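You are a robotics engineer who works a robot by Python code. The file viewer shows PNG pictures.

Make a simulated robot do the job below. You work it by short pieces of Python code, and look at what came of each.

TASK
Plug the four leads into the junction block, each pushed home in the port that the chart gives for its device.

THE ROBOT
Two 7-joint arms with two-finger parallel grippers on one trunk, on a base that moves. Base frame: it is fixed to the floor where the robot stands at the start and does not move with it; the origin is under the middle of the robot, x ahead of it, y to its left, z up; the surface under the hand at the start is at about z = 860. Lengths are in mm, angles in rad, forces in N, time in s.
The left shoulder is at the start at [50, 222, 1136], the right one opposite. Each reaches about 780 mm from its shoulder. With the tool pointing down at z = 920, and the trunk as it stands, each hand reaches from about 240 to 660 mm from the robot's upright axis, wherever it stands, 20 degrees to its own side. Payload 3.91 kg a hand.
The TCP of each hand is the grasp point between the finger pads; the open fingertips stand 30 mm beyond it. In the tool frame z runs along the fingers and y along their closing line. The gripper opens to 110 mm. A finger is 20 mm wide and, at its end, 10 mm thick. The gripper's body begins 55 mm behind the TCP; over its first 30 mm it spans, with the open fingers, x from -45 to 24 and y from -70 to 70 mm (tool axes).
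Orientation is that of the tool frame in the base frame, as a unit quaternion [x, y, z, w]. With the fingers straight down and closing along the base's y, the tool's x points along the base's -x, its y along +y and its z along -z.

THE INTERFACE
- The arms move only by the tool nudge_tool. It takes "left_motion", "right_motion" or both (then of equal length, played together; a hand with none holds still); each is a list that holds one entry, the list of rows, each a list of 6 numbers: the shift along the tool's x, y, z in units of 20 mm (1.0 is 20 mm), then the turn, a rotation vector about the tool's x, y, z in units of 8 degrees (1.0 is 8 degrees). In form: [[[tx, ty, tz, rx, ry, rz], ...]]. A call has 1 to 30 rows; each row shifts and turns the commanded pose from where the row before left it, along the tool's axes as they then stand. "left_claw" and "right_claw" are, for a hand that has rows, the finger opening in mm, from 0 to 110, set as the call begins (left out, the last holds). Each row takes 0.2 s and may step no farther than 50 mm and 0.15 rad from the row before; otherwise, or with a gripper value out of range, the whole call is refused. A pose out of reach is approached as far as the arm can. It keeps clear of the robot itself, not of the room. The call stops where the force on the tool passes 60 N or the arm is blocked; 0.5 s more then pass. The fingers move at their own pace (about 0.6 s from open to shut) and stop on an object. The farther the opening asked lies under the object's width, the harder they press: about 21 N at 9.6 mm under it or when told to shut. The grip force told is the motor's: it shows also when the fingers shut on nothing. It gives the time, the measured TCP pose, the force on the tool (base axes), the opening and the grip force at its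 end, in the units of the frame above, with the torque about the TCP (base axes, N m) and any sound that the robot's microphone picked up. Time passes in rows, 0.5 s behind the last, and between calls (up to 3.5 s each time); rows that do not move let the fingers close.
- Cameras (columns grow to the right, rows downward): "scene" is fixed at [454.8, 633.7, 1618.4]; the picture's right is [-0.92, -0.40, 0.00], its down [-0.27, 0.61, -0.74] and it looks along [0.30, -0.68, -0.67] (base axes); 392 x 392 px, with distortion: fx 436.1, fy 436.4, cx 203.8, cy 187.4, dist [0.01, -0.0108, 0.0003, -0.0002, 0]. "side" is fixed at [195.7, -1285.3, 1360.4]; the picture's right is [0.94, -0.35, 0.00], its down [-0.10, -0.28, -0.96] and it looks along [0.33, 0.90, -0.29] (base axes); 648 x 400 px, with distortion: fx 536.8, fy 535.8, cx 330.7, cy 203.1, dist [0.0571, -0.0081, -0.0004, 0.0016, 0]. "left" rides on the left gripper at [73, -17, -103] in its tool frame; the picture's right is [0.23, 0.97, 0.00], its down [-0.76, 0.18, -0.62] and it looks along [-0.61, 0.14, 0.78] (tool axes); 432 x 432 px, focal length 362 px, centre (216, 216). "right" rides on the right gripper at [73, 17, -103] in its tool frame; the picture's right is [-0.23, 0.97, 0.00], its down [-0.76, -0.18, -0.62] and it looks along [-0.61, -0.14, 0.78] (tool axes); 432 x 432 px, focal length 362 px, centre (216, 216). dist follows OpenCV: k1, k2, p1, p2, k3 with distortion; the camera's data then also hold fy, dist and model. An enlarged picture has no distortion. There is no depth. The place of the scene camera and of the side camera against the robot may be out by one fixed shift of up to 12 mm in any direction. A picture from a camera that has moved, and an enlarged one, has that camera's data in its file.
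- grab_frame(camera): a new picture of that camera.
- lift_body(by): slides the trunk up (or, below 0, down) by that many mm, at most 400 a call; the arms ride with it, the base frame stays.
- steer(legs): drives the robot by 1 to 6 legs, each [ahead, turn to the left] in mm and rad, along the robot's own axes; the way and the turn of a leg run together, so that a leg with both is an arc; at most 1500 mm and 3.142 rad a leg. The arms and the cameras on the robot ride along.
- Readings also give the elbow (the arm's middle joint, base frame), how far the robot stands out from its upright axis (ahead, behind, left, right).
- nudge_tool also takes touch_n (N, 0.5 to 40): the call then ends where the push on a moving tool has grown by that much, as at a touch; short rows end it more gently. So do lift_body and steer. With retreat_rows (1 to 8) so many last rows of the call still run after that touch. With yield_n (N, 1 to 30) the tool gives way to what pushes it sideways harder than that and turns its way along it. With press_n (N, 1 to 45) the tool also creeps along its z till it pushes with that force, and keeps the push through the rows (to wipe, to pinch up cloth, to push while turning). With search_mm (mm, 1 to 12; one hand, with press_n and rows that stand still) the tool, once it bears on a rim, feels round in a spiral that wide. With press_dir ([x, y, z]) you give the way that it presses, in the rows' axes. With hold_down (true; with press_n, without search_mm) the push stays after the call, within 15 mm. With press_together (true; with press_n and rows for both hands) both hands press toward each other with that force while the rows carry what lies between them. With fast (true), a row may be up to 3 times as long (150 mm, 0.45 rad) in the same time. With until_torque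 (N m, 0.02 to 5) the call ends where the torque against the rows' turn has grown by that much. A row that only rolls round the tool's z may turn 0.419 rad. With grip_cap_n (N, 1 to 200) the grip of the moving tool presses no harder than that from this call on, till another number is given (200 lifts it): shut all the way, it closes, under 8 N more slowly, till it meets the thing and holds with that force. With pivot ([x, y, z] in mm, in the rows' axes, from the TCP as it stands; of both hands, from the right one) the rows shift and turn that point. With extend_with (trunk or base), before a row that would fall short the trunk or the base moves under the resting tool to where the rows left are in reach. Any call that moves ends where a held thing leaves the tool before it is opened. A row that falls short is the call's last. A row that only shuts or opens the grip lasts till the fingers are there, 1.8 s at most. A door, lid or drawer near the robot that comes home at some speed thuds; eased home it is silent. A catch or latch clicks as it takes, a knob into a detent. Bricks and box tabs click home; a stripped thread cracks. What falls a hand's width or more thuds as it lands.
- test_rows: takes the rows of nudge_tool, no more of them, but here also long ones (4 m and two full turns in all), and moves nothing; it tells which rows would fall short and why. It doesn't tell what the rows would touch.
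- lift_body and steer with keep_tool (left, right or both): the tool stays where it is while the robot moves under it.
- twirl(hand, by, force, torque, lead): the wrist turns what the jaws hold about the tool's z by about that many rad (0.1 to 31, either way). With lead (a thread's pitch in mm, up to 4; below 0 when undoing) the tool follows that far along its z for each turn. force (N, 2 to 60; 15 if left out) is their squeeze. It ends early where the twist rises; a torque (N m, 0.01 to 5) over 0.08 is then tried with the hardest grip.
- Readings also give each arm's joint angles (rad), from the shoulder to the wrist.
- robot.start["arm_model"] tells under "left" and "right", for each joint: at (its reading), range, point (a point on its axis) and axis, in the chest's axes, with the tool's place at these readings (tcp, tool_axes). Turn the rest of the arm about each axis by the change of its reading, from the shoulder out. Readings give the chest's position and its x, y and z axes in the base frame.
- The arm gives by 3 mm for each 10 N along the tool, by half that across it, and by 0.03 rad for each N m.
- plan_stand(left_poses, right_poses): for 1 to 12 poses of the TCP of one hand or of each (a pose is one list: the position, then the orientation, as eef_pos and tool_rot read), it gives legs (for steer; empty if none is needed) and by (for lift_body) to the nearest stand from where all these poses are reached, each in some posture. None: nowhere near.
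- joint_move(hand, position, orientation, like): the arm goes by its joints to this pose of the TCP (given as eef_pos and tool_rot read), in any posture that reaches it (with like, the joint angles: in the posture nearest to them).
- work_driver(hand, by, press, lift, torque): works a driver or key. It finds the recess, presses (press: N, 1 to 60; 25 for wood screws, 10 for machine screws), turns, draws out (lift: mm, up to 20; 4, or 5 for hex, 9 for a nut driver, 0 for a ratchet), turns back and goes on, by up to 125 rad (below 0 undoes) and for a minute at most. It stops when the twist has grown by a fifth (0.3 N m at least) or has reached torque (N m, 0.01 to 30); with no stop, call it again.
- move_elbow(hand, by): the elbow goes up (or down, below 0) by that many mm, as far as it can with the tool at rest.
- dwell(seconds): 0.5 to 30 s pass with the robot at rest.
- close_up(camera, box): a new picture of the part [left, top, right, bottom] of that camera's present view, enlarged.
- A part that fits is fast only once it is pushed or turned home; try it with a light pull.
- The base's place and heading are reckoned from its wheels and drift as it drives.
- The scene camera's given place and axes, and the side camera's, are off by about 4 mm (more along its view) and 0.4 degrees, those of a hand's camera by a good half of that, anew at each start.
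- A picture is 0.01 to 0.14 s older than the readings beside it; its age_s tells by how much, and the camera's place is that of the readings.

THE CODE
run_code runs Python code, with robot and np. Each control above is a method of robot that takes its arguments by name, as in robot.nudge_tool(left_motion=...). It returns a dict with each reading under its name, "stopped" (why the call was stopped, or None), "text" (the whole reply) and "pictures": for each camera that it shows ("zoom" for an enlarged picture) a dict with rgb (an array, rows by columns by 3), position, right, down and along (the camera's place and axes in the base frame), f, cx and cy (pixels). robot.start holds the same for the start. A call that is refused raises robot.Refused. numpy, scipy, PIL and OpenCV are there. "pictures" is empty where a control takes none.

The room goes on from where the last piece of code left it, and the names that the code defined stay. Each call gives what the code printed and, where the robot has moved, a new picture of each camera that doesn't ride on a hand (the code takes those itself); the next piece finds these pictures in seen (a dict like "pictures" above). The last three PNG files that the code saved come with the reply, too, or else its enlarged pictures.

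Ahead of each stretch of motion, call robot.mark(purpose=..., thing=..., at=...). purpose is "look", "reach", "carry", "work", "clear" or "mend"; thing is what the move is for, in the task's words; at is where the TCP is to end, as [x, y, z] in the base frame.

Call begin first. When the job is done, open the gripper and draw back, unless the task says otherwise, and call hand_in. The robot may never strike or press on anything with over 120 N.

Request:
begin()

```text
The code runs in /workdir/runs/start0.
time_s: 0.0
left_eef_pos: [388.7, 107.2, 1190.6]
left_tool_rot: [-0.001, 1.0, 0.0, 0.0]
left_contact_force: [-0.1, -0.2, 0.1]
left_moment: [-0.01, 0.02, -0.02]
left_finger_gap: 110.1
left_grasp_force: 0.1
left_joint angles: [2.166, 0.525, -1.531, 1.616, -1.023, 1.866, -1.955]
left_elbow: [272.6, 352.9, 1289.5]
right_eef_pos: [372.0, -320.8, 1216.9]
right_tool_rot: [0.0, 1.0, 0.0, -0.001]
right_contact_force: [0.5, -0.4, 0.4]
right_moment: [-0.01, -0.02, 0.0]
right_finger_gap: 110.0
right_grasp_force: 0.1
right_joint angles: [-0.239, 2.314, 0.635, 1.625, -0.819, 1.77, -2.674]
right_elbow: [115.0, -432.6, 1335.6]
trunk travel left (down, up): [-378.0, 104.0]
robot x, y, heading: [-1.4, 1.4, 0.001]
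stands out: [434.0, 293.0, 415.0, 507.0]
chest position: [0.2, 0.3, 1136.2]
chest axes: [[1.0, 0.0, 0.0], [0.0, 1.0, 0.0], [0.0, 0.0, 1.0]]
at 0 s; pictures: scene, side
```

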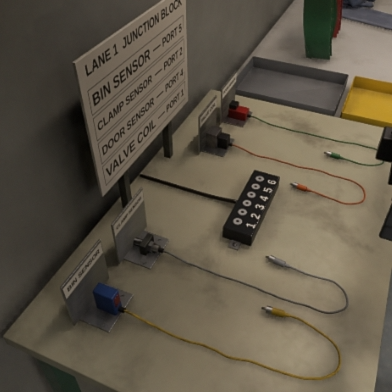

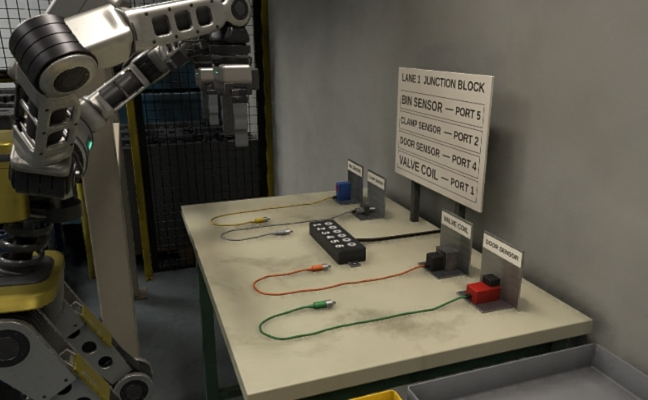

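```python
from PIL import Image
import cv2
print(robot.start.keys())
def save(p,name,scale=1):
    im=Image.fromarray(p['rgb'] if isinstance(p,dict) else p)
    if scale!=1: im=im.resize((int(im.width*scale),int(im.height*scale)),Image.LANCZOS)
    im.save(name)
r=robot.close_up(camera='side',box=[390,55,510,215]); print(r['text']); z=r['pictures']['zoom']; print({k:(v if k!='rgb' else v.shape) for k,v in z.items()}); save(z,'a.png')
L=robot.grab_frame(camera='left')['pictures']['left'];R=robot.grab_frame(camera='right')['pictures']['right']
save(L,'l.png',2);save(R,'r.png',2)
print(robot.start['arm_model'])
```

```text
dict_keys(['stopped', 'text', 'time_s', 'left_eef_pos', 'left_tool_rot', 'left_contact_force', 'left_moment', 'left_finger_gap', 'left_grasp_force', 'left_joint angles', 'left_elbow', 'right_eef_pos', 'right_tool_rot', 'right_contact_force', 'right_moment', 'right_finger_gap', 'right_grasp_force', 'right_joint angles', 'right_elbow', 'trunk travel left (down, up)', 'robot x, y, heading', 'stands out', 'chest position', 'chest axes', 'pictures', 'arm_model'])
2.49 times; it has an f, cx and cy of its own
{'position': array([  195.7, -1285.3,  1360.4]), 'right': array([ 0.9377, -0.3474,  0.    ]), 'down': array([-0.1022, -0.2759, -0.9557]), 'along': array([ 0.332 ,  0.8962, -0.2943]), 'f': 1339.2, 'cx': 28.5, 'cy': 368.0, 'age_s': 0.035, 'rgb': (398, 648, 3)}
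{'left': {'at': [2.16665, 0.525, -1.53135, 1.61687, -1.02189, 1.86541, -1.95407], 'range': [[-1.15192, 2.96706], [-0.40143, 2.56563], [-2.56563, 2.56563], [0.03491, 2.51327], [-2.86234, 2.86234], [-2.00713, 2.00713], [-3.00197, 3.00197]], 'point': [[50.0, 157.8, 0.0], [50.0, 222.2, 0.0], [113.9, 267.0, 43.4], [271.0, 354.1, 150.8], [318.7, 281.6, 187.6], [389.0, 107.9, 244.6], [389.1, 107.9, 189.6]], 'axis': [[0.0, -1.0, 0.0], [-0.5613, 0.0, 0.8276], [-0.7162, -0.5012, -0.4857], [0.5772, -0.0341, -0.8159], [-0.3589, 0.8868, -0.291], [0.9269, 0.3753, 0.0006], [-0.0008, 0.0004, 1.0]], 'slides': [False, False, False, False, False, False, False], 'tcp': [389.2, 107.8, 54.6], 'tool_axes': [[-1.0, -0.0015, -0.0008], [-0.0015, 1.0, -0.0004], [0.0008, -0.0004, -1.0]]}, 'right': {'at': [-0.23841, 2.31431, 0.63565, 1.6256, -0.81873, 1.77011, -2.67402], 'range': [[-1.15192, 2.96706], [-0.40143, 2.56563], [-2.56563, 2.56563], [0.03491, 2.51327], [-2.86234, 2.86234], [-2.00713, 2.00713], [-3.00197, 3.00197]], 'point': [[50.0, -157.8, 0.0], [50.0, -222.2, 0.0], [64.3, -288.0, 58.7], [115.3, -433.3, 200.4], [200.1, -406.8, 232.1], [371.4, -320.3, 270.9], [371.5, -320.3, 215.9]], 'axis': [[0.0, -1.0, 0.0], [-0.9717, 0.0, 0.2362], [0.1598, -0.7361, 0.6577], [-0.4371, 0.5447, 0.7158], [0.875, 0.4417, 0.1982], [-0.4506, 0.8927, -0.0001], [0.0003, 0.0, -1.0]], 'slides': [False, False, False, False, False, False, False], 'tcp': [371.5, -320.3, 80.9], 'tool_axes': [[-1.0, 0.0002, -0.0003], [0.0002, 1.0, 0.0], [0.0003, 0.0, -1.0]]}}
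at 0 s; pictures: a.png, l.png, r.png
```

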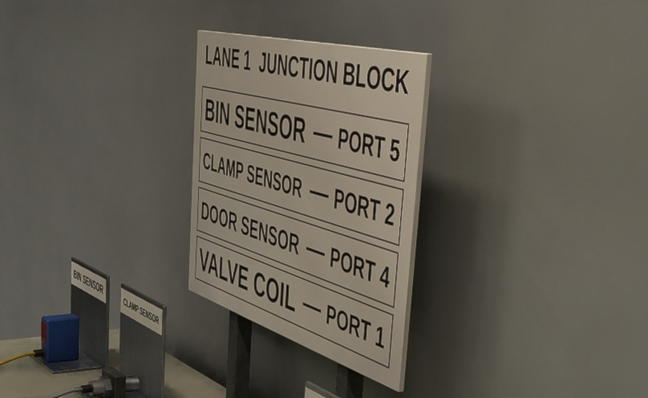

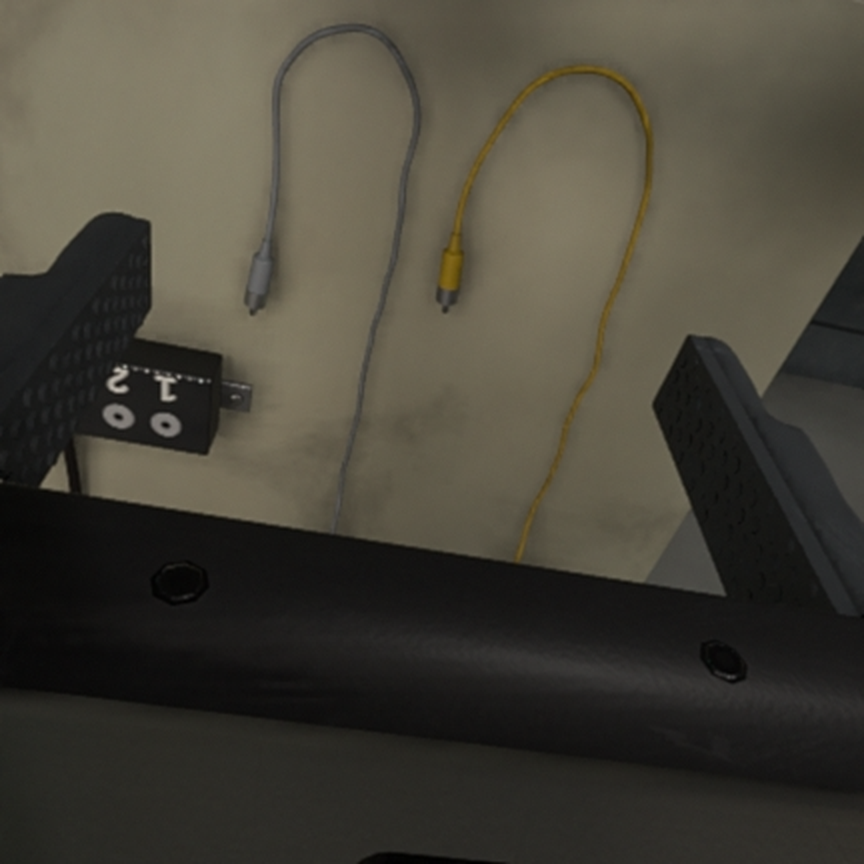

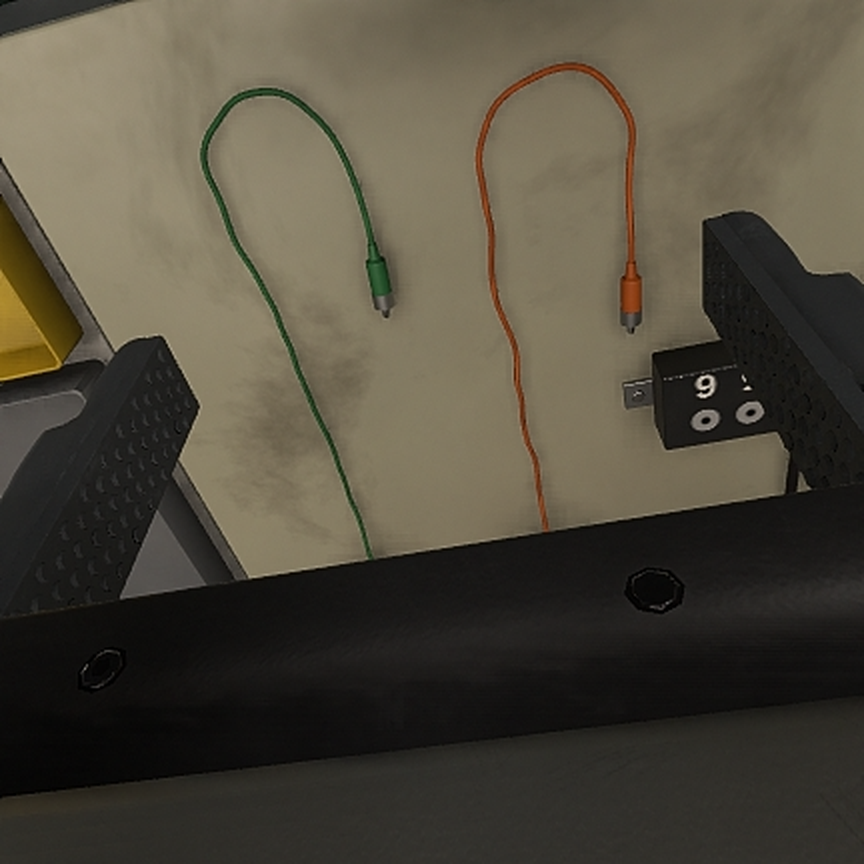

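```python
def cu(cam,box,name=None,scale=1):
    z=robot.close_up(camera=cam,box=[int(b) for b in box])['pictures']['zoom']
    if name: save(z,name,scale)
    return z
zs1=cu('side',[300,145,410,225],'a.png',1.5)
zs2=cu('side',[400,200,560,320],'b.png',1.5)
zs3=cu('side',[285,210,393,277],'c.png',1.5)
```

```text
at 0 s; pictures: a.png, b.png, c.png
```

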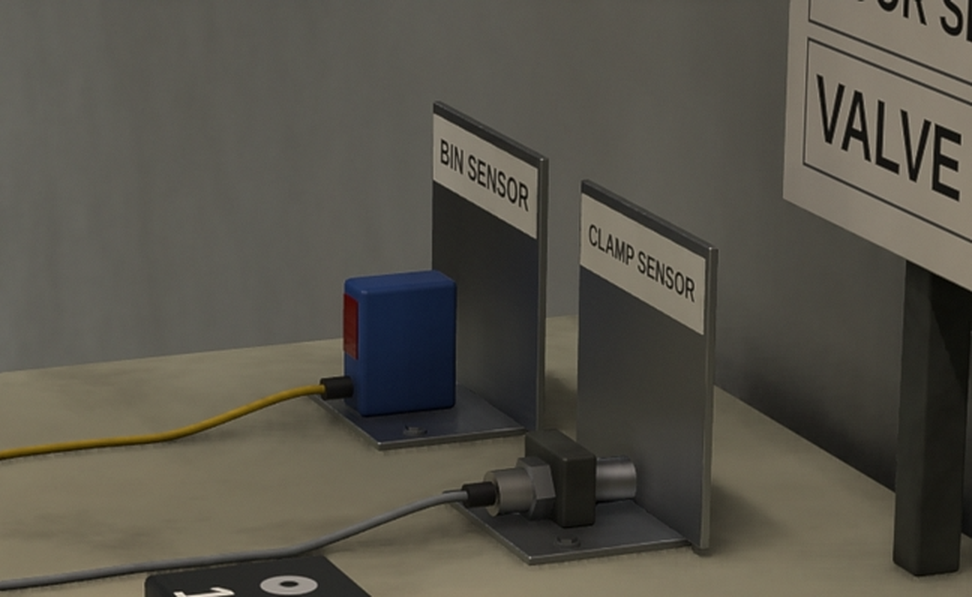

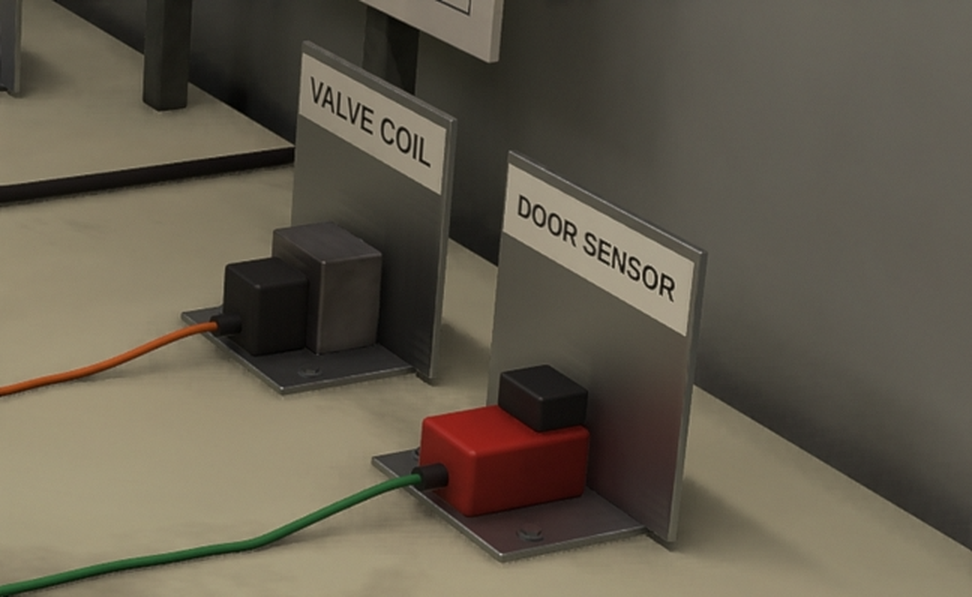

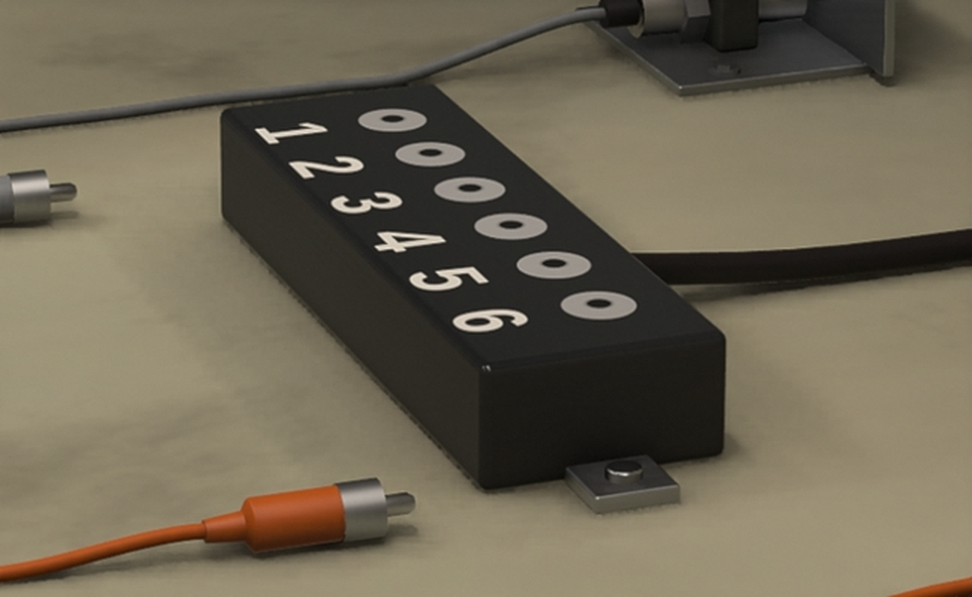

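```python
zc1=cu('scene',[205,160,300,255],'a.png',2.2)
zc2=cu('scene',[245,245,320,320],'b.png',2.2)
zc3=cu('scene',[280,135,350,205],'c.png',2.2)
```

```text
at 0 s; pictures: a.png, b.png, c.png
```

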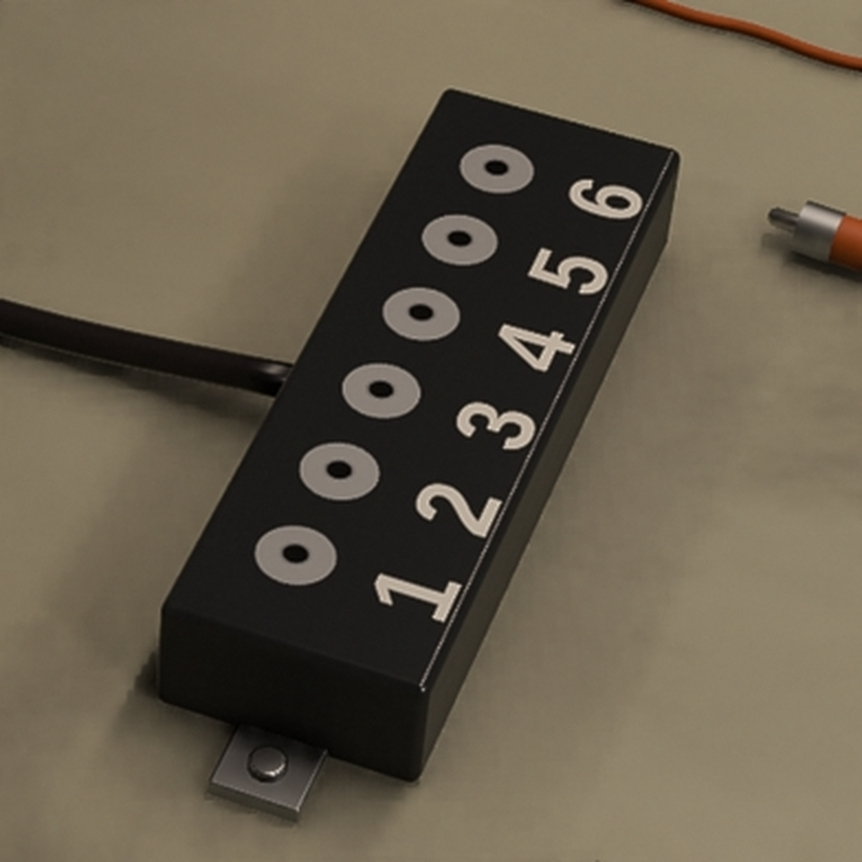

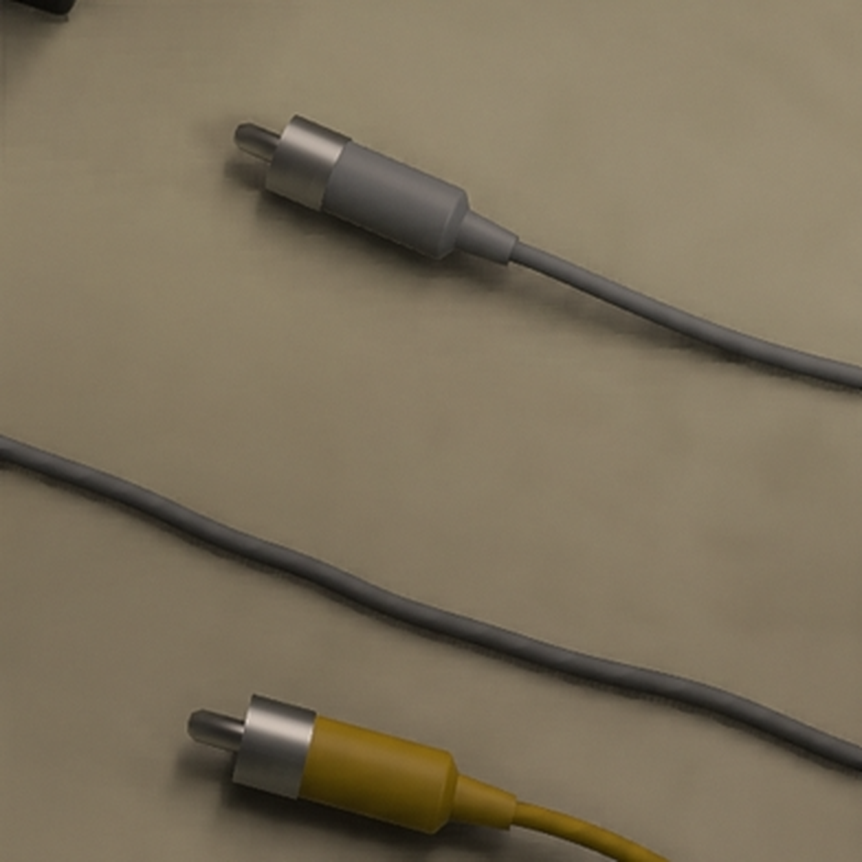

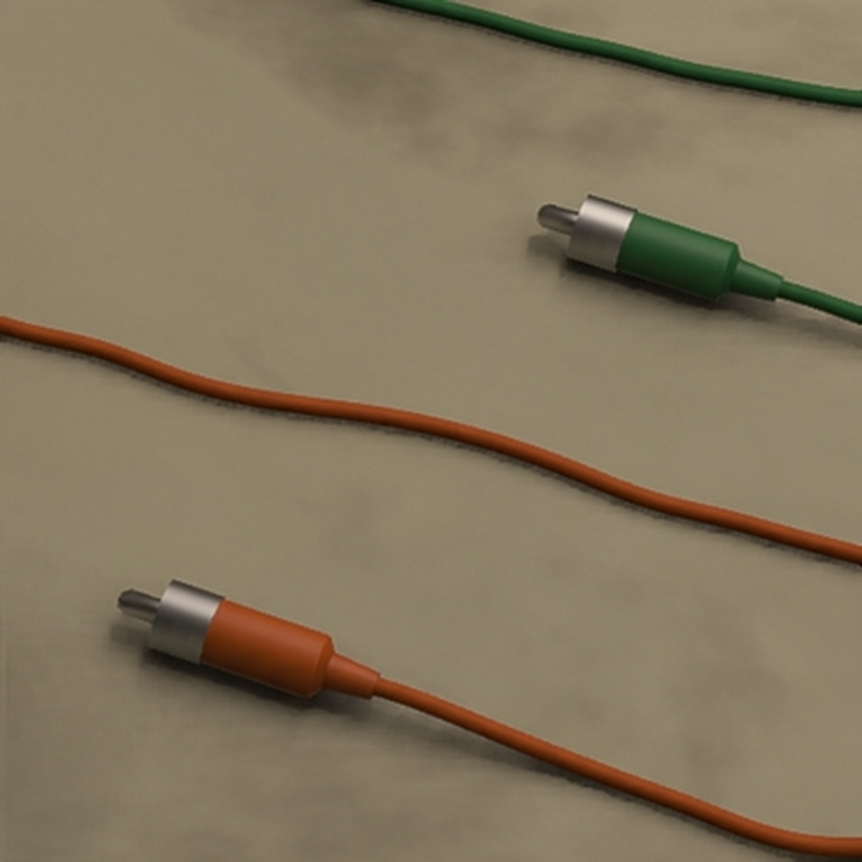

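```python
zl1=cu('left',[40,105,170,235],'a.png',2)
zl2=cu('left',[185,100,260,175],'b.png',2)
zr1=cu('right',[280,115,395,230],'c.png',2)
zr2=cu('right',[150,105,225,180])
for z in (zl1,zr1): print({k:(v if k!='rgb' else v.shape) for k,v in z.items()})
```

```text
{'position': array([ 317.1,   89. , 1292.7]), 'right': array([-2.285e-01,  9.736e-01, -8.000e-04]), 'down': array([0.7615, 0.1792, 0.6229]), 'along': array([ 0.6065,  0.1417, -0.7824]), 'f': 1204.3, 'cx': 584.9, 'cy': 368.9, 'age_s': 0.048, 'rgb': (432, 432, 3)}
{'position': array([ 298.9, -303. , 1320.1]), 'right': array([ 2.283e-01,  9.736e-01, -2.000e-04]), 'down': array([ 0.7608, -0.1783,  0.624 ]), 'along': array([ 0.6075, -0.1426, -0.7814]), 'f': 1361.3, 'cx': -240.4, 'cy': 379.4, 'age_s': 0.028, 'rgb': (432, 432, 3)}
at 0 s; pictures: a.png, b.png, c.png
```

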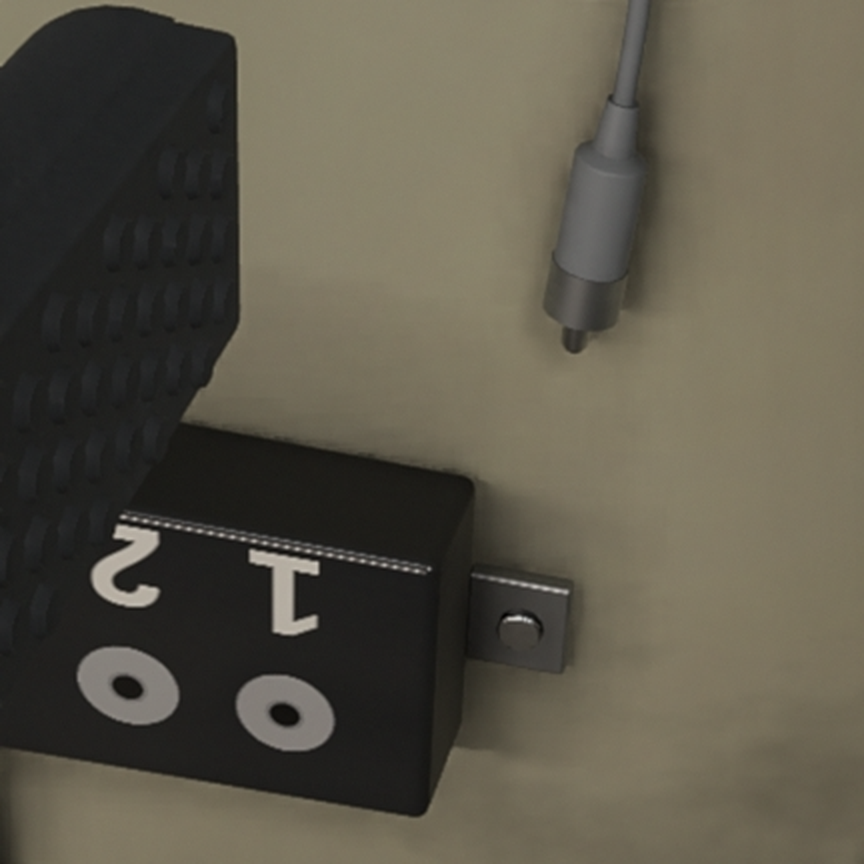

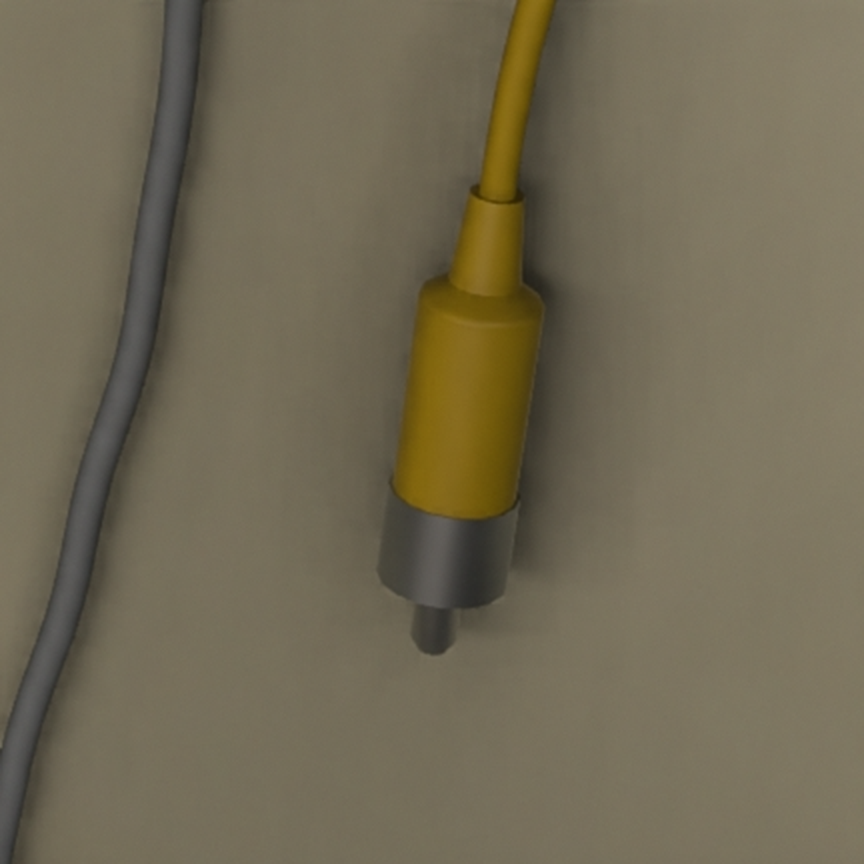

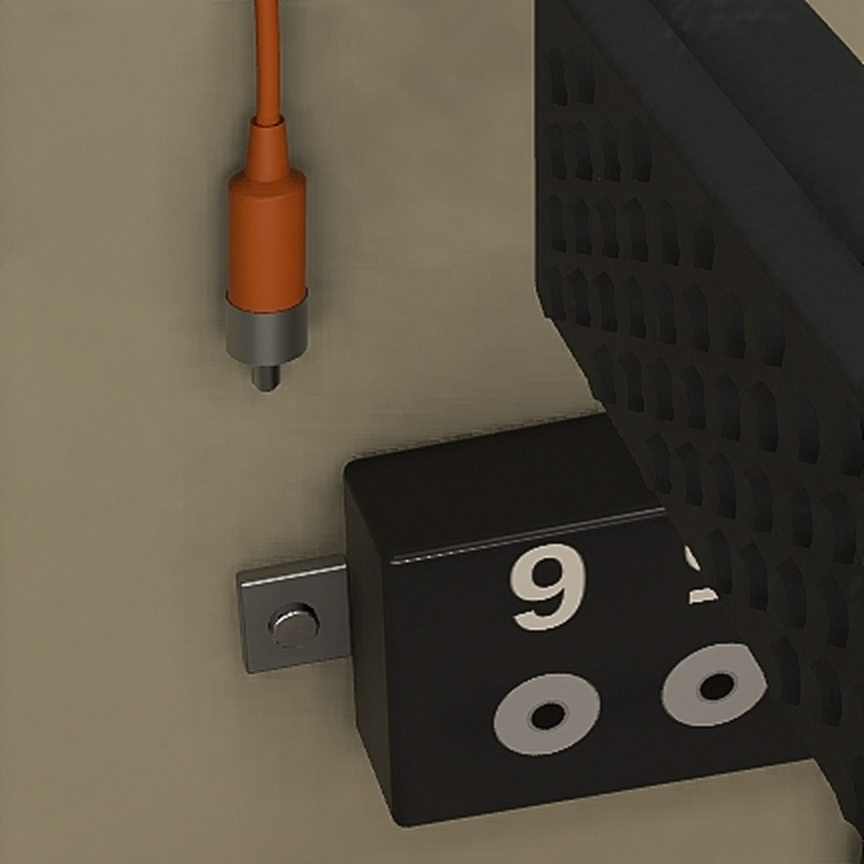

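```python
def ray(p,u,v,s=1):
    # u,v on picture scaled by s
    u=(u+0.5)/s-0.5; v=(v+0.5)/s-0.5
    d=np.array(p['along'])+np.array(p['right'])*(u-p['cx'])/p['f']+np.array(p['down'])*(v-p['cy'])/p.get('fy',p['f'])
    return np.array(p['position'],float), d/np.linalg.norm(d)
def tri(rays):
    A=np.zeros((3,3));b=np.zeros(3)
    for o,d in rays:
        M=np.eye(3)-np.outer(d,d);A+=M;b+=M@o
    x=np.linalg.solve(A,b)
    return x,[round(float(np.linalg.norm(np.cross(x-o,d))),1) for o,d in rays]
def onz(r,z):
    o,d=r; return o+d*(z-o[2])/d[2]
def proj(p,X,s=1):
    d=np.array(X,float)-np.array(p['position']); w=d@np.array(p['along'])
    u=p['cx']+p['f']*(d@np.array(p['right']))/w; v=p['cy']+p.get('fy',p['f'])*(d@np.array(p['down']))/w
    return np.array([(u+0.5)*s-0.5,(v+0.5)*s-0.5])
np.set_printoptions(precision=2,suppress=True,linewidth=160)
ps={1:(392,118),2:(430,152),3:(469,188),4:(510,224),5:(554,263),6:(598,303)}
pc={1:(295,553),2:(339,469),3:(381,389),4:(421,312),5:(459,238),6:(497,167)}
pl={1:(285,714),2:(128,686)}; pr={6:(548,716),5:(717,686)}
for k in range(1,7):
    rs=[ray(zs3,*ps[k],1.5),ray(zc1,*pc[k],2.2)]
    print(k,*tri(rs))
    if k in pl: 
        rr=ray(zl1,*pl[k],2); print('  l',*tri(rs+[rr]),onz(rr,890),onz(rr,895))
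    if k in pr: 
        rr=ray(zr1,*pr[k],2);print('  r',*tri(rs+[rr]),onz(rr,890),onz(rr,895))
print('grey tip',*tri([ray(zl1,573,350,2),ray(zc2,236,134,2.2),ray(zs3,76,191,1.5)]))
print('grey rear',*tri([ray(zl1,623,101,2),ray(zc2,514,250,2.2)]))
print('yel tip',*tri([ray(zl2,432,650,2),ray(zc2,189,722,2.2)]))
print('yel rear',*tri([ray(zl2,498,194,2),ray(zc2,514,812,2.2)]))
print('or tip',*tri([ray(zr1,266,388,2),ray(zc3,119,600,2.2),ray(zs3,414,501,1.5)]))
print('or rear',*tri([ray(zr1,268,121,2),ray(zc3,377,686,2.2),ray(zs3,204,530,1.5)]))
for n,z,a,b in [('grey',zl1,(573,350),(623,101)),('yel',zl2,(432,650),(498,194)),('or',zr1,(266,388),(268,121))]:
    print(n,onz(ray(z,*a,2),867.5),onz(ray(z,*b,2),867.5))
save(zr2,'a.png',2)
```

```text
1 [657.21 -27.64 893.27] [2.3, 2.3]
  l [658.63 -23.52 894.46] [4.1, 3.2, 3.8] [665.87 -22.33 890.  ] [661.54 -20.95 895.  ]
2 [657.14 -59.95 893.4 ] [2.3, 2.3]
  l [658.66 -55.51 894.44] [4.1, 3.4, 3.9] [665.77 -54.5  890.  ] [661.45 -52.72 895.  ]
3 [657.   -92.17 893.39] [2.4, 2.4]
4 [ 656.95 -124.17  893.71] [2.3, 2.3]
5 [ 657.11 -156.5   893.7 ] [2.3, 2.3]
  r [ 658.6  -152.32  896.14] [5.3, 2.1, 4.8] [ 669.26 -146.56  890.  ] [ 664.96 -148.38  895.  ]
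6 [ 656.77 -188.69  893.95] [2.3, 2.3]
  r [ 658.39 -184.31  896.33] [5.4, 2.2, 4.9] [ 669.34 -179.11  890.  ] [ 665.04 -180.55  895.  ]
grey tip [574.53  24.71 865.15] [4.3, 2.4, 3.9]
grey rear [518.23  33.39 873.61] [1.1, 1.1]
yel tip [542.83 151.14 871.6 ] [1.3, 1.3]
yel rear [488.09 145.16 870.85] [1.8, 1.8]
or tip [ 589.59 -228.35  867.21] [5.1, 2.3, 5.0]
or rear [ 534.25 -224.57  866.16] [5.4, 2.7, 5.0]
grey [577.44  27.03 867.5 ] [522.25  32.   867.5 ]
yel [546.37 151.25 867.5 ] [491.27 144.94 867.5 ]
or [ 594.69 -225.39  867.5 ] [ 538.86 -221.63  867.5 ]
at 0 s; pictures: a.png
```

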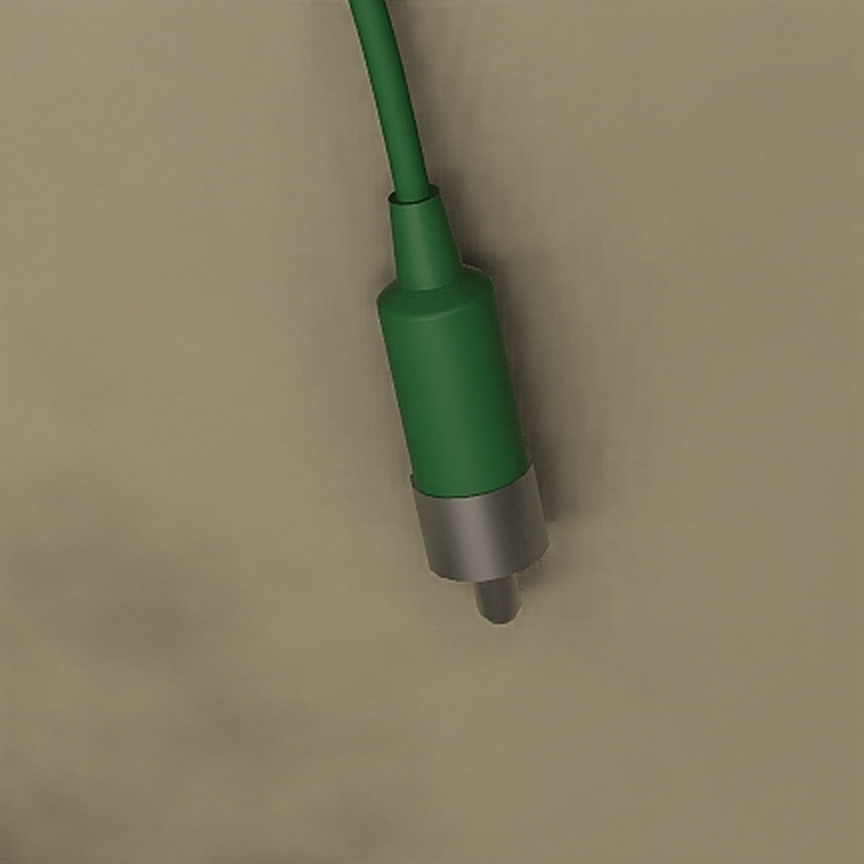

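```python
g1=cu('side',[170,20,290,160],'a.png',2)
g2=cu('side',[170,180,620,400],'b.png',2)
g3=cu('scene',[60,60,392,392],'c.png',2.5)
print('green',onz(ray(zr2,501,620,2),867.5),onz(ray(zr2,414,194,2),867.5))
print('green tip',*tri([ray(zr2,501,620,2),ray(zc3,538,214,2.2)]))
print('green rear',*tri([ray(zr2,414,194,2),ray(zc3,780,288,2.2)]))
```

```text
green [ 542.26 -393.04  867.5 ] [ 486.32 -387.97  867.5 ]
green tip [ 536.78 -391.02  874.57] [1.6, 1.6]
green rear [ 481.78 -386.11  874.13] [1.7, 1.7]
at 0 s; pictures: a.png, b.png, c.png
```

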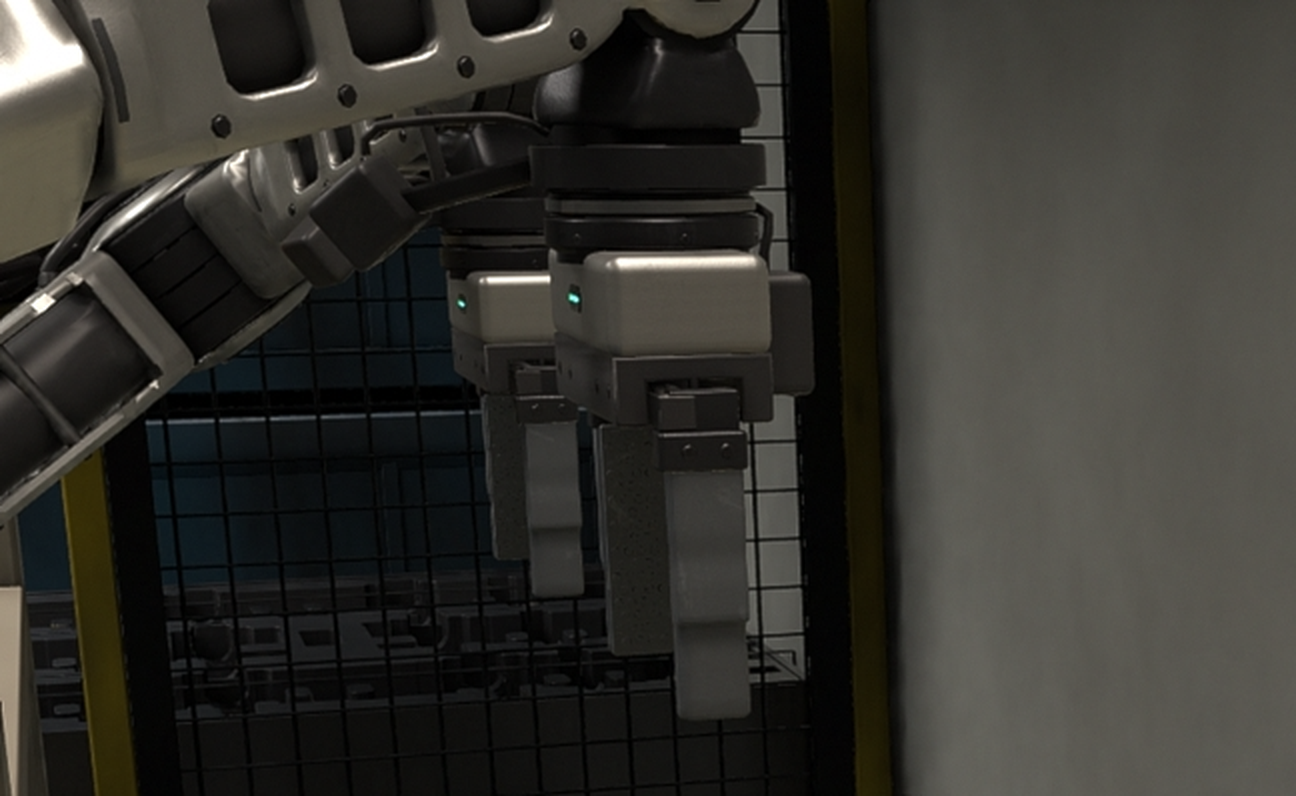

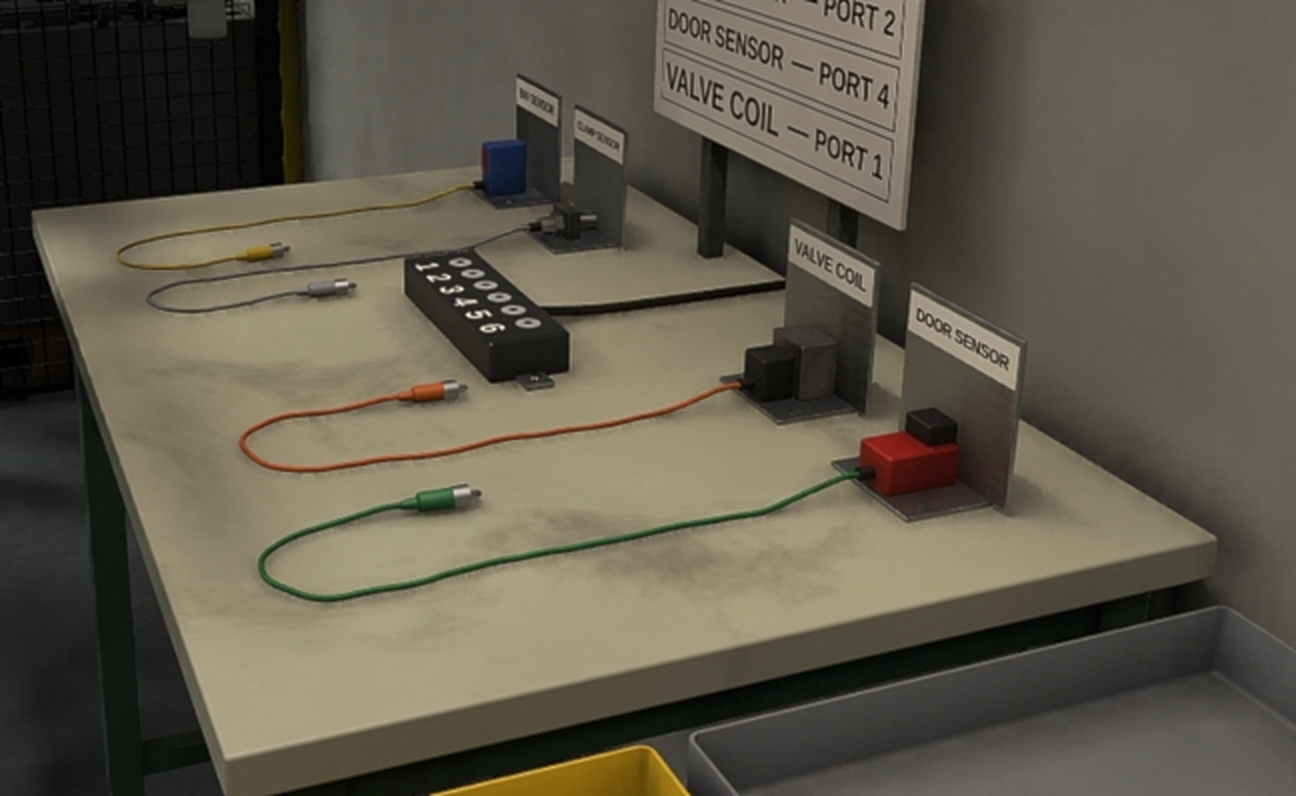

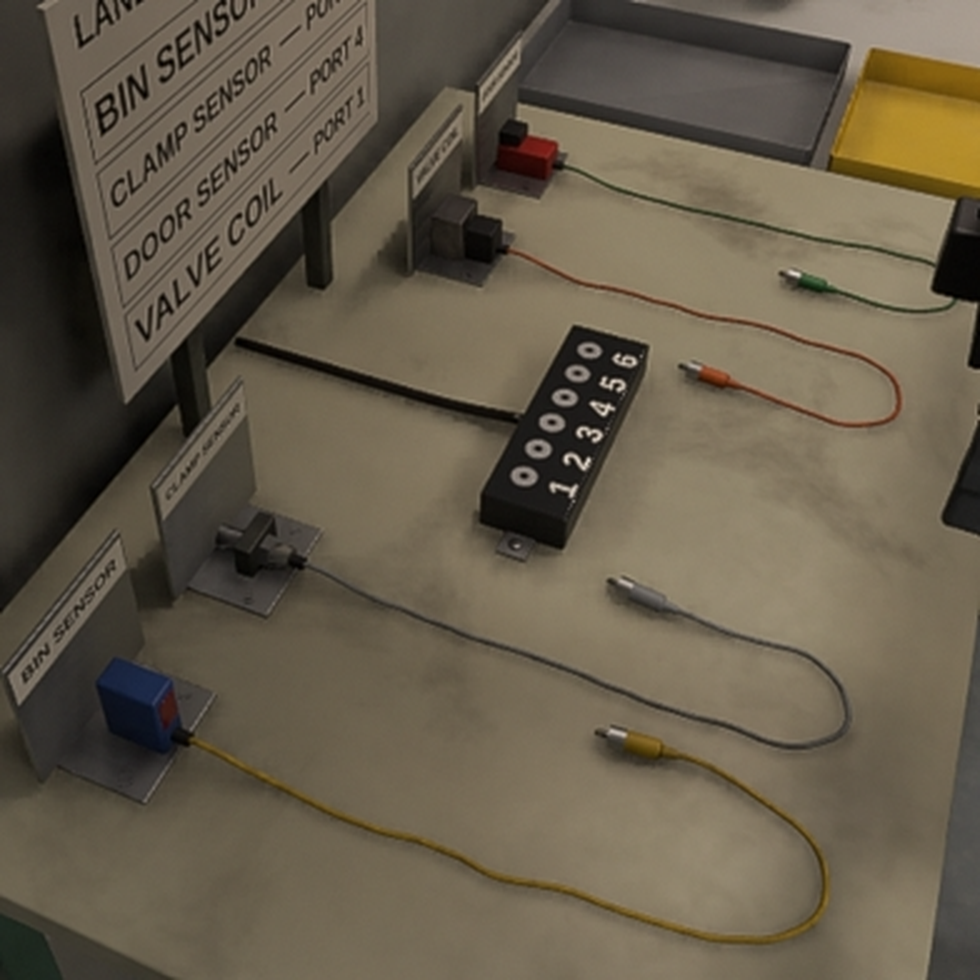

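```python
from scipy.spatial.transform import Rotation as Rot, Slerp
from scipy.optimize import least_squares
def ony(r,y):
    o,d=r; return o+d*(y-o[1])/d[1]
def onx(r,x):
    o,d=r; return o+d*(x-o[0])/d[0]
P0=np.array(robot.start['right_eef_pos'])
print('cam proj',proj(g1,[298.9,-303,1320.1],2),'tip proj',proj(g1,P0+[0,-60,-30],2))
for uv in [(283,245),(312,285),(352,278),(420,215),(375,160),(310,205),(370,122)]:
    X=ony(ray(g1,*uv,2),-310)-P0; print(uv,'tool x,z',-X[0],-X[2])
for uv in [(678,716),(750,716),(678,622),(748,622),(665,470),(745,470),(615,420),(773,420),(812,393)]:
    X=ony(ray(g1,*uv,2),-385)-P0; print(uv,'tool x,z',-X[0],-X[2])
print('table corners',[onz(ray(g2,*uv,2),860) for uv in [(32,212),(228,760),(1215,538)]])
print('chart',onz(ray(g3,320,288,2.5),860),onz(ray(g2,712,256,2),860))
for n,uv in [('yel',(190,740)),('grey',(307,564)),('or',(510,250)),('green',(566,166))]: print(n,onz(ray(g3,*uv,2.5),877))
for n,uv in [('yel',(828,890)),('grey',(848,710)),('or',(900,400))]: print(n,'U',onz(ray(g3,*uv,2.5),862))
AM=robot.start['arm_model']
def fk(h,q,chest=np.array([0.2,0.3,1136.2]),pts=False):
    m=AM[h]; Rr=np.eye(3); t=np.zeros(3); P=[]
    for i in range(7):
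        p=np.array(m['point'][i]); a=np.array(m['axis'][i]); a=a/np.linalg.norm(a)
        P.append(Rr@p+t+chest)
        Ri=Rot.from_rotvec(a*(q[i]-m['at'][i])).as_matrix()
        t=t+Rr@(p-Ri@p); Rr=Rr@Ri
    X=Rr@np.array(m['tcp'])+t+chest; T=Rr@np.array(m['tool_axes']).T
    return (X,T,P) if pts else (X,T)
def ik(h,X,T,q0,chest=np.array([0.2,0.3,1136.2]),w=2.0):
    rg=np.array(AM[h]['range']); q0=np.clip(np.array(q0,float),rg[:,0]+0.03,rg[:,1]-0.03)
    def f(q):
        x,t=fk(h,q,chest); return np.r_[x-X,300*Rot.from_matrix(t@T.T).as_rotvec(),w*(q-q0)]
    s=least_squares(f,q0,bounds=(rg[:,0]+0.02,rg[:,1]-0.02))
    return s.x,np.linalg.norm(s.fun[:6])
def toolR(tilt,yaw,roll):
    # tilt: deg from straight down toward heading yaw; roll about tool z (0: camera beneath/robot side)
    return (Rot.from_euler('z',yaw,degrees=True)*Rot.from_euler('y',-tilt,degrees=True)*Rot.from_quat([0,1,0,0])*Rot.from_euler('z',roll,degrees=True)).as_matrix()
print(toolR(45,0,0))
for h,g,p in [('left',[540,30,882],[648,-54,935]),('left',[510,148,882],[648,-150,935]),('right',[555,-223,882],[648,-22,935]),('right',[500,-390,882],[648,-118,935])]:
    q,e=ik(h,np.array(g),toolR(45,0,0),AM[h]['at']); print(h,q,round(e,1),fk(h,q,pts=True)[2][3])
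    q,e=ik(h,np.array(p),toolR(45,0,0),q); print('   ',q,round(e,1),fk(h,q,pts=True)[2][3])
```

```text
cam proj [412.22 236.76] tip proj [725.16 702.06]
(283, 245) tool x,z 111.31782634506357 -101.59864096184765
(312, 285) tool x,z 104.01201954432543 -89.93438717867843
(352, 278) tool x,z 92.31236574345434 -91.73906561390208
(420, 215) tool x,z 71.11029812797642 -109.68562953897617
(375, 160) tool x,z 82.95641745282978 -125.60931821740087
(310, 205) tool x,z 102.64656007115184 -112.93490728680513
(370, 122) tool x,z 83.54050855891461 -136.41837597704261
(678, 716) tool x,z 15.147076807431972 32.510502907469345
(750, 716) tool x,z -6.449172560613135 33.97743406146037
(678, 622) tool x,z 13.682664032118623 4.515569531539995
(748, 622) tool x,z -7.140789019746478 5.704366243658114
(665, 470) tool x,z 15.148883448917502 -39.911025863375244
(745, 470) tool x,z -8.302996027093855 -38.97349774233908
(615, 420) tool x,z 28.770563347654615 -54.688354355622096
(773, 420) tool x,z -17.24246319766138 -53.10297620523693
(812, 393) tool x,z -29.165556573816502 -60.493570621982144
table corners [array([313.86, 370.25, 860.  ]), array([ 315.93, -613.56,  860.  ]), array([ 956.38, -611.52,  860.  ])]
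chart [ 932.19 -212.72  860.  ] [923.93  -9.07 860.  ]
yel [782.13 266.91 877.  ]
grey [780.29 104.6  877.  ]
or [ 780.54 -319.71  877.  ]
green [ 779.   -481.37  877.  ]
yel U [378.95 194.1  862.  ]
grey U [390.14  60.49 862.  ]
or U [ 403.55 -270.66  862.  ]
[[-0.71  0.    0.71]
 [ 0.    1.    0.  ]
 [-0.71  0.   -0.71]]
left [ 1.54  0.3  -1.93  1.68 -2.49  1.2  -1.42] 0.0 [ 340.04  291.22 1120.37]
    [ 1.53 -0.1  -1.78  0.91 -2.24  1.04 -1.86] 0.1 [ 344.12  174.1  1120.54]
left [ 1.49  0.72 -1.89  1.98 -2.62  1.16 -1.53] 0.1 [ 284.45  405.34 1110.23]
    [ 1.42 -0.38 -1.57  0.56 -2.4   1.04 -1.98] 22.7 [ 316.04   93.17 1096.43]
right [-1.13  2.55  0.54  1.85 -2.59  0.64 -1.18] 7.0 [ 285.66 -380.57 1227.7 ]
    [-1.13  2.55  0.94  1.8  -2.19  0.71 -1.6 ] 148.6 [ 286.39 -375.7  1233.91]
right [-1.13  1.86  0.63  1.88 -2.49  0.5  -1.91] 0.1 [ 144.11 -503.83 1162.4 ]
    [-1.13  2.55  0.84  1.71 -2.17  0.66 -1.65] 85.6 [ 286.4  -376.71 1232.27]
at 0 s; pictures: none, as the robot has not moved
```

```python
from scipy.interpolate import CubicSpline, PchipInterpolator
last=robot.start
def pose(h,r=None):
    r=r or last
    return np.array(r[h+'_eef_pos'],float),Rot.from_quat(r[h+'_tool_rot']).as_matrix()
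def rows_from(X0,T0,poses):
    rows=[]
    for X,T in poses:
        rows.append([float(v) for v in np.r_[T0.T@(X-X0)/20,Rot.from_matrix(T0.T@T).as_rotvec()/np.radians(8)]])
        X0,T0=X,T
    return rows
def path(keys,step=28,ang=0.135,ease=True,n=None):
    # keys: [x,y,z,tilt,yaw,roll]; smooth path through them
    K=np.array(keys,float)
    def cost(a,b): return max(np.linalg.norm(b[:3]-a[:3])/step,np.radians(np.linalg.norm(b[3:]-a[3:]))/ang,1e-3)
    s=np.r_[0,np.cumsum([cost(a,b) for a,b in zip(K[:-1],K[1:])])]
    f=PchipInterpolator(s,K); ss=np.linspace(0,s[-1],400); D=f(ss)
    Ts=[toolR(*d[3:]) for d in D]
    c=np.r_[0,np.cumsum([max(np.linalg.norm(D[i+1,:3]-D[i,:3])/step,Rot.from_matrix(Ts[i].T@Ts[i+1]).magnitude()/ang,1e-9) for i in range(len(D)-1)])]
    if n is None: n=int(np.ceil(c[-1]+(1.2 if ease else 0)))
    w=np.ones(n)
    if ease and n>=3:
        w[0]=0.6; w[-1]=0.4
        if n>=4: w[-2]=0.8
    u=np.cumsum(w)/w.sum()*c[-1]
    return [(d[:3],toolR(*d[3:])) for d in f(np.interp(u,c,ss))]
def chk(rows):
    a=np.array(rows); return len(a),round(np.linalg.norm(a[:,:3],axis=1).max()*20,1),round(np.linalg.norm(a[:,3:],axis=1).max()*np.radians(8),3)
X0,T0=pose('left')
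keys=[[*X0,0,0,0],[505,33,945,45,-5,-180],[531,30,890,45,-5,-180],[535,28,960,45,-5,-165],[640,-48,975,45,-15,0],[645,-50,935,45,-15,0],[590,-30,1010,45,-10,-10],[480,145,945,45,6,-180],[500,146,890,45,6,-180],[510,130,970,45,0,-165],[625,-135,975,45,-20,0],[633,-140,935,45,-20,0]]
for m in (2,6,12):
    ps_=path(keys[:m],step=120,ang=0.5,ease=False,n=min(30,5*m))
    rw=rows_from(X0,T0,ps_); print(chk(rw))
    try: print(robot.test_rows(left_motion=[rw])['text'])
    except Exception as e: print('ref',e)
def pq(k): return [float(v) for v in np.r_[k[:3],Rot.from_matrix(toolR(*k[3:])).as_quat()]]
print(robot.plan_stand(left_poses=[pq(k) for k in keys[1:]])['text'])
q=AM['left']['at']
for X,T in path(keys,step=120,ang=0.5):
    q,e=ik('left',X,T,q); print(X,q,round(e,1))
```

```text
(10, np.float64(28.2), np.float64(0.316))
every row is in reach
(30, np.float64(57.3), np.float64(0.239))
every row is in reach
(30, np.float64(117.6), np.float64(0.491))
every row is in reach
legs: [[0.0, -0.785], [106.1, 0.0], [0.0, 0.785]]
by: 0.0
[ 389.07  101.93 1189.82] [ 2.21  0.53 -1.57  1.67 -1.04  1.8  -1.65] 0.0
[ 391.48   93.02 1184.73] [ 2.28  0.53 -1.64  1.75 -1.1   1.68 -1.14] 0.0
[ 396.62   83.86 1173.89] [ 2.33  0.53 -1.7   1.85 -1.18  1.55 -0.61] 0.0
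[ 405.35   74.29 1155.47] [ 2.36  0.53 -1.77  1.94 -1.3   1.42 -0.05] 0.0
[ 419.39   63.96 1125.82] [ 2.33  0.5  -1.84  2.03 -1.49  1.31  0.56] 0.0
[ 443.52   51.86 1074.87] [ 2.19  0.46 -1.89  2.09 -1.81  1.25  1.22] 0.0
[490.13  36.65 976.42] [ 1.87  0.38 -1.98  1.98 -2.26  1.21  1.73] 0.0
[532.9   29.22 912.88] [ 1.73  0.3  -2.06  1.76 -2.38  1.08  1.68] 0.0
[540.51  24.58 963.29] [ 1.91  0.27 -2.1   1.76 -2.2   1.02  1.19] 0.0
[552.14  15.99 967.38] [ 1.98  0.2  -2.19  1.7  -2.13  0.92  0.71] 0.0
[565.18   5.71 970.16] [ 2.04  0.12 -2.27  1.63 -2.06  0.8   0.23] 0.0
[579.66  -5.86 972.17] [ 2.07  0.04 -2.35  1.54 -1.97  0.69 -0.28] 0.0
[596.14 -18.79 973.63] [ 2.08 -0.03 -2.41  1.44 -1.86  0.6  -0.84] 0.0
[616.82 -34.04 974.65] [ 2.03 -0.08 -2.42  1.29 -1.73  0.55 -1.47] 0.0
[638.65 -48.15 945.18] [ 1.9  -0.14 -2.43  1.11 -1.68  0.52 -1.81] 0.0
[ 578.08  -19.86 1009.85] [ 2.18 -0.03 -2.37  1.51 -1.78  0.68 -1.25] 0.0
[ 550.26   10.7  1007.93] [ 2.2   0.08 -2.32  1.7  -1.91  0.79 -0.66] 0.0
[ 530.92   38.06 1004.51] [ 2.18  0.2  -2.27  1.82 -2.01  0.91 -0.13] 0.0
[515.42  64.06 999.55] [ 2.13  0.31 -2.21  1.93 -2.09  1.02  0.36] 0.0
[502.31  89.35 992.5 ] [ 2.07  0.43 -2.16  2.01 -2.17  1.12  0.83] 0.0
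[490.98 114.35 981.84] [ 1.98  0.54 -2.1   2.09 -2.25  1.22  1.29] 0.0
[481.21 140.16 959.14] [ 1.85  0.66 -2.04  2.14 -2.36  1.29  1.74] 0.0
[505.44 140.59 928.84] [ 1.79  0.64 -2.08  2.04 -2.44  1.18  1.69] 0.0
[518.27 113.37 971.07] [ 1.95  0.57 -2.13  2.   -2.29  1.05  1.19] 0.0
[531.83  79.67 972.4 ] [ 2.02  0.43 -2.2   1.91 -2.23  0.93  0.76] 0.0
[544.87  43.33 973.32] [ 2.07  0.27 -2.28  1.8  -2.16  0.8   0.33] 0.0
[558.33   4.76 973.99] [ 2.11  0.11 -2.35  1.67 -2.06  0.68 -0.13] 0.0
[573.2  -36.35 974.48] [ 2.11 -0.04 -2.4   1.52 -1.91  0.58 -0.67] 0.0
[591.66 -81.67 974.82] [ 2.04 -0.16 -2.38  1.3  -1.74  0.56 -1.33] 0.0
[ 620.65 -130.74  975.  ] [ 1.87 -0.27 -2.27  0.94 -1.57  0.63 -2.04] 0.1
[ 633. -140.  935.] [ 1.72 -0.34 -2.29  0.75 -1.57  0.61 -2.13] 0.0
at 0 s; pictures: scene, side
```

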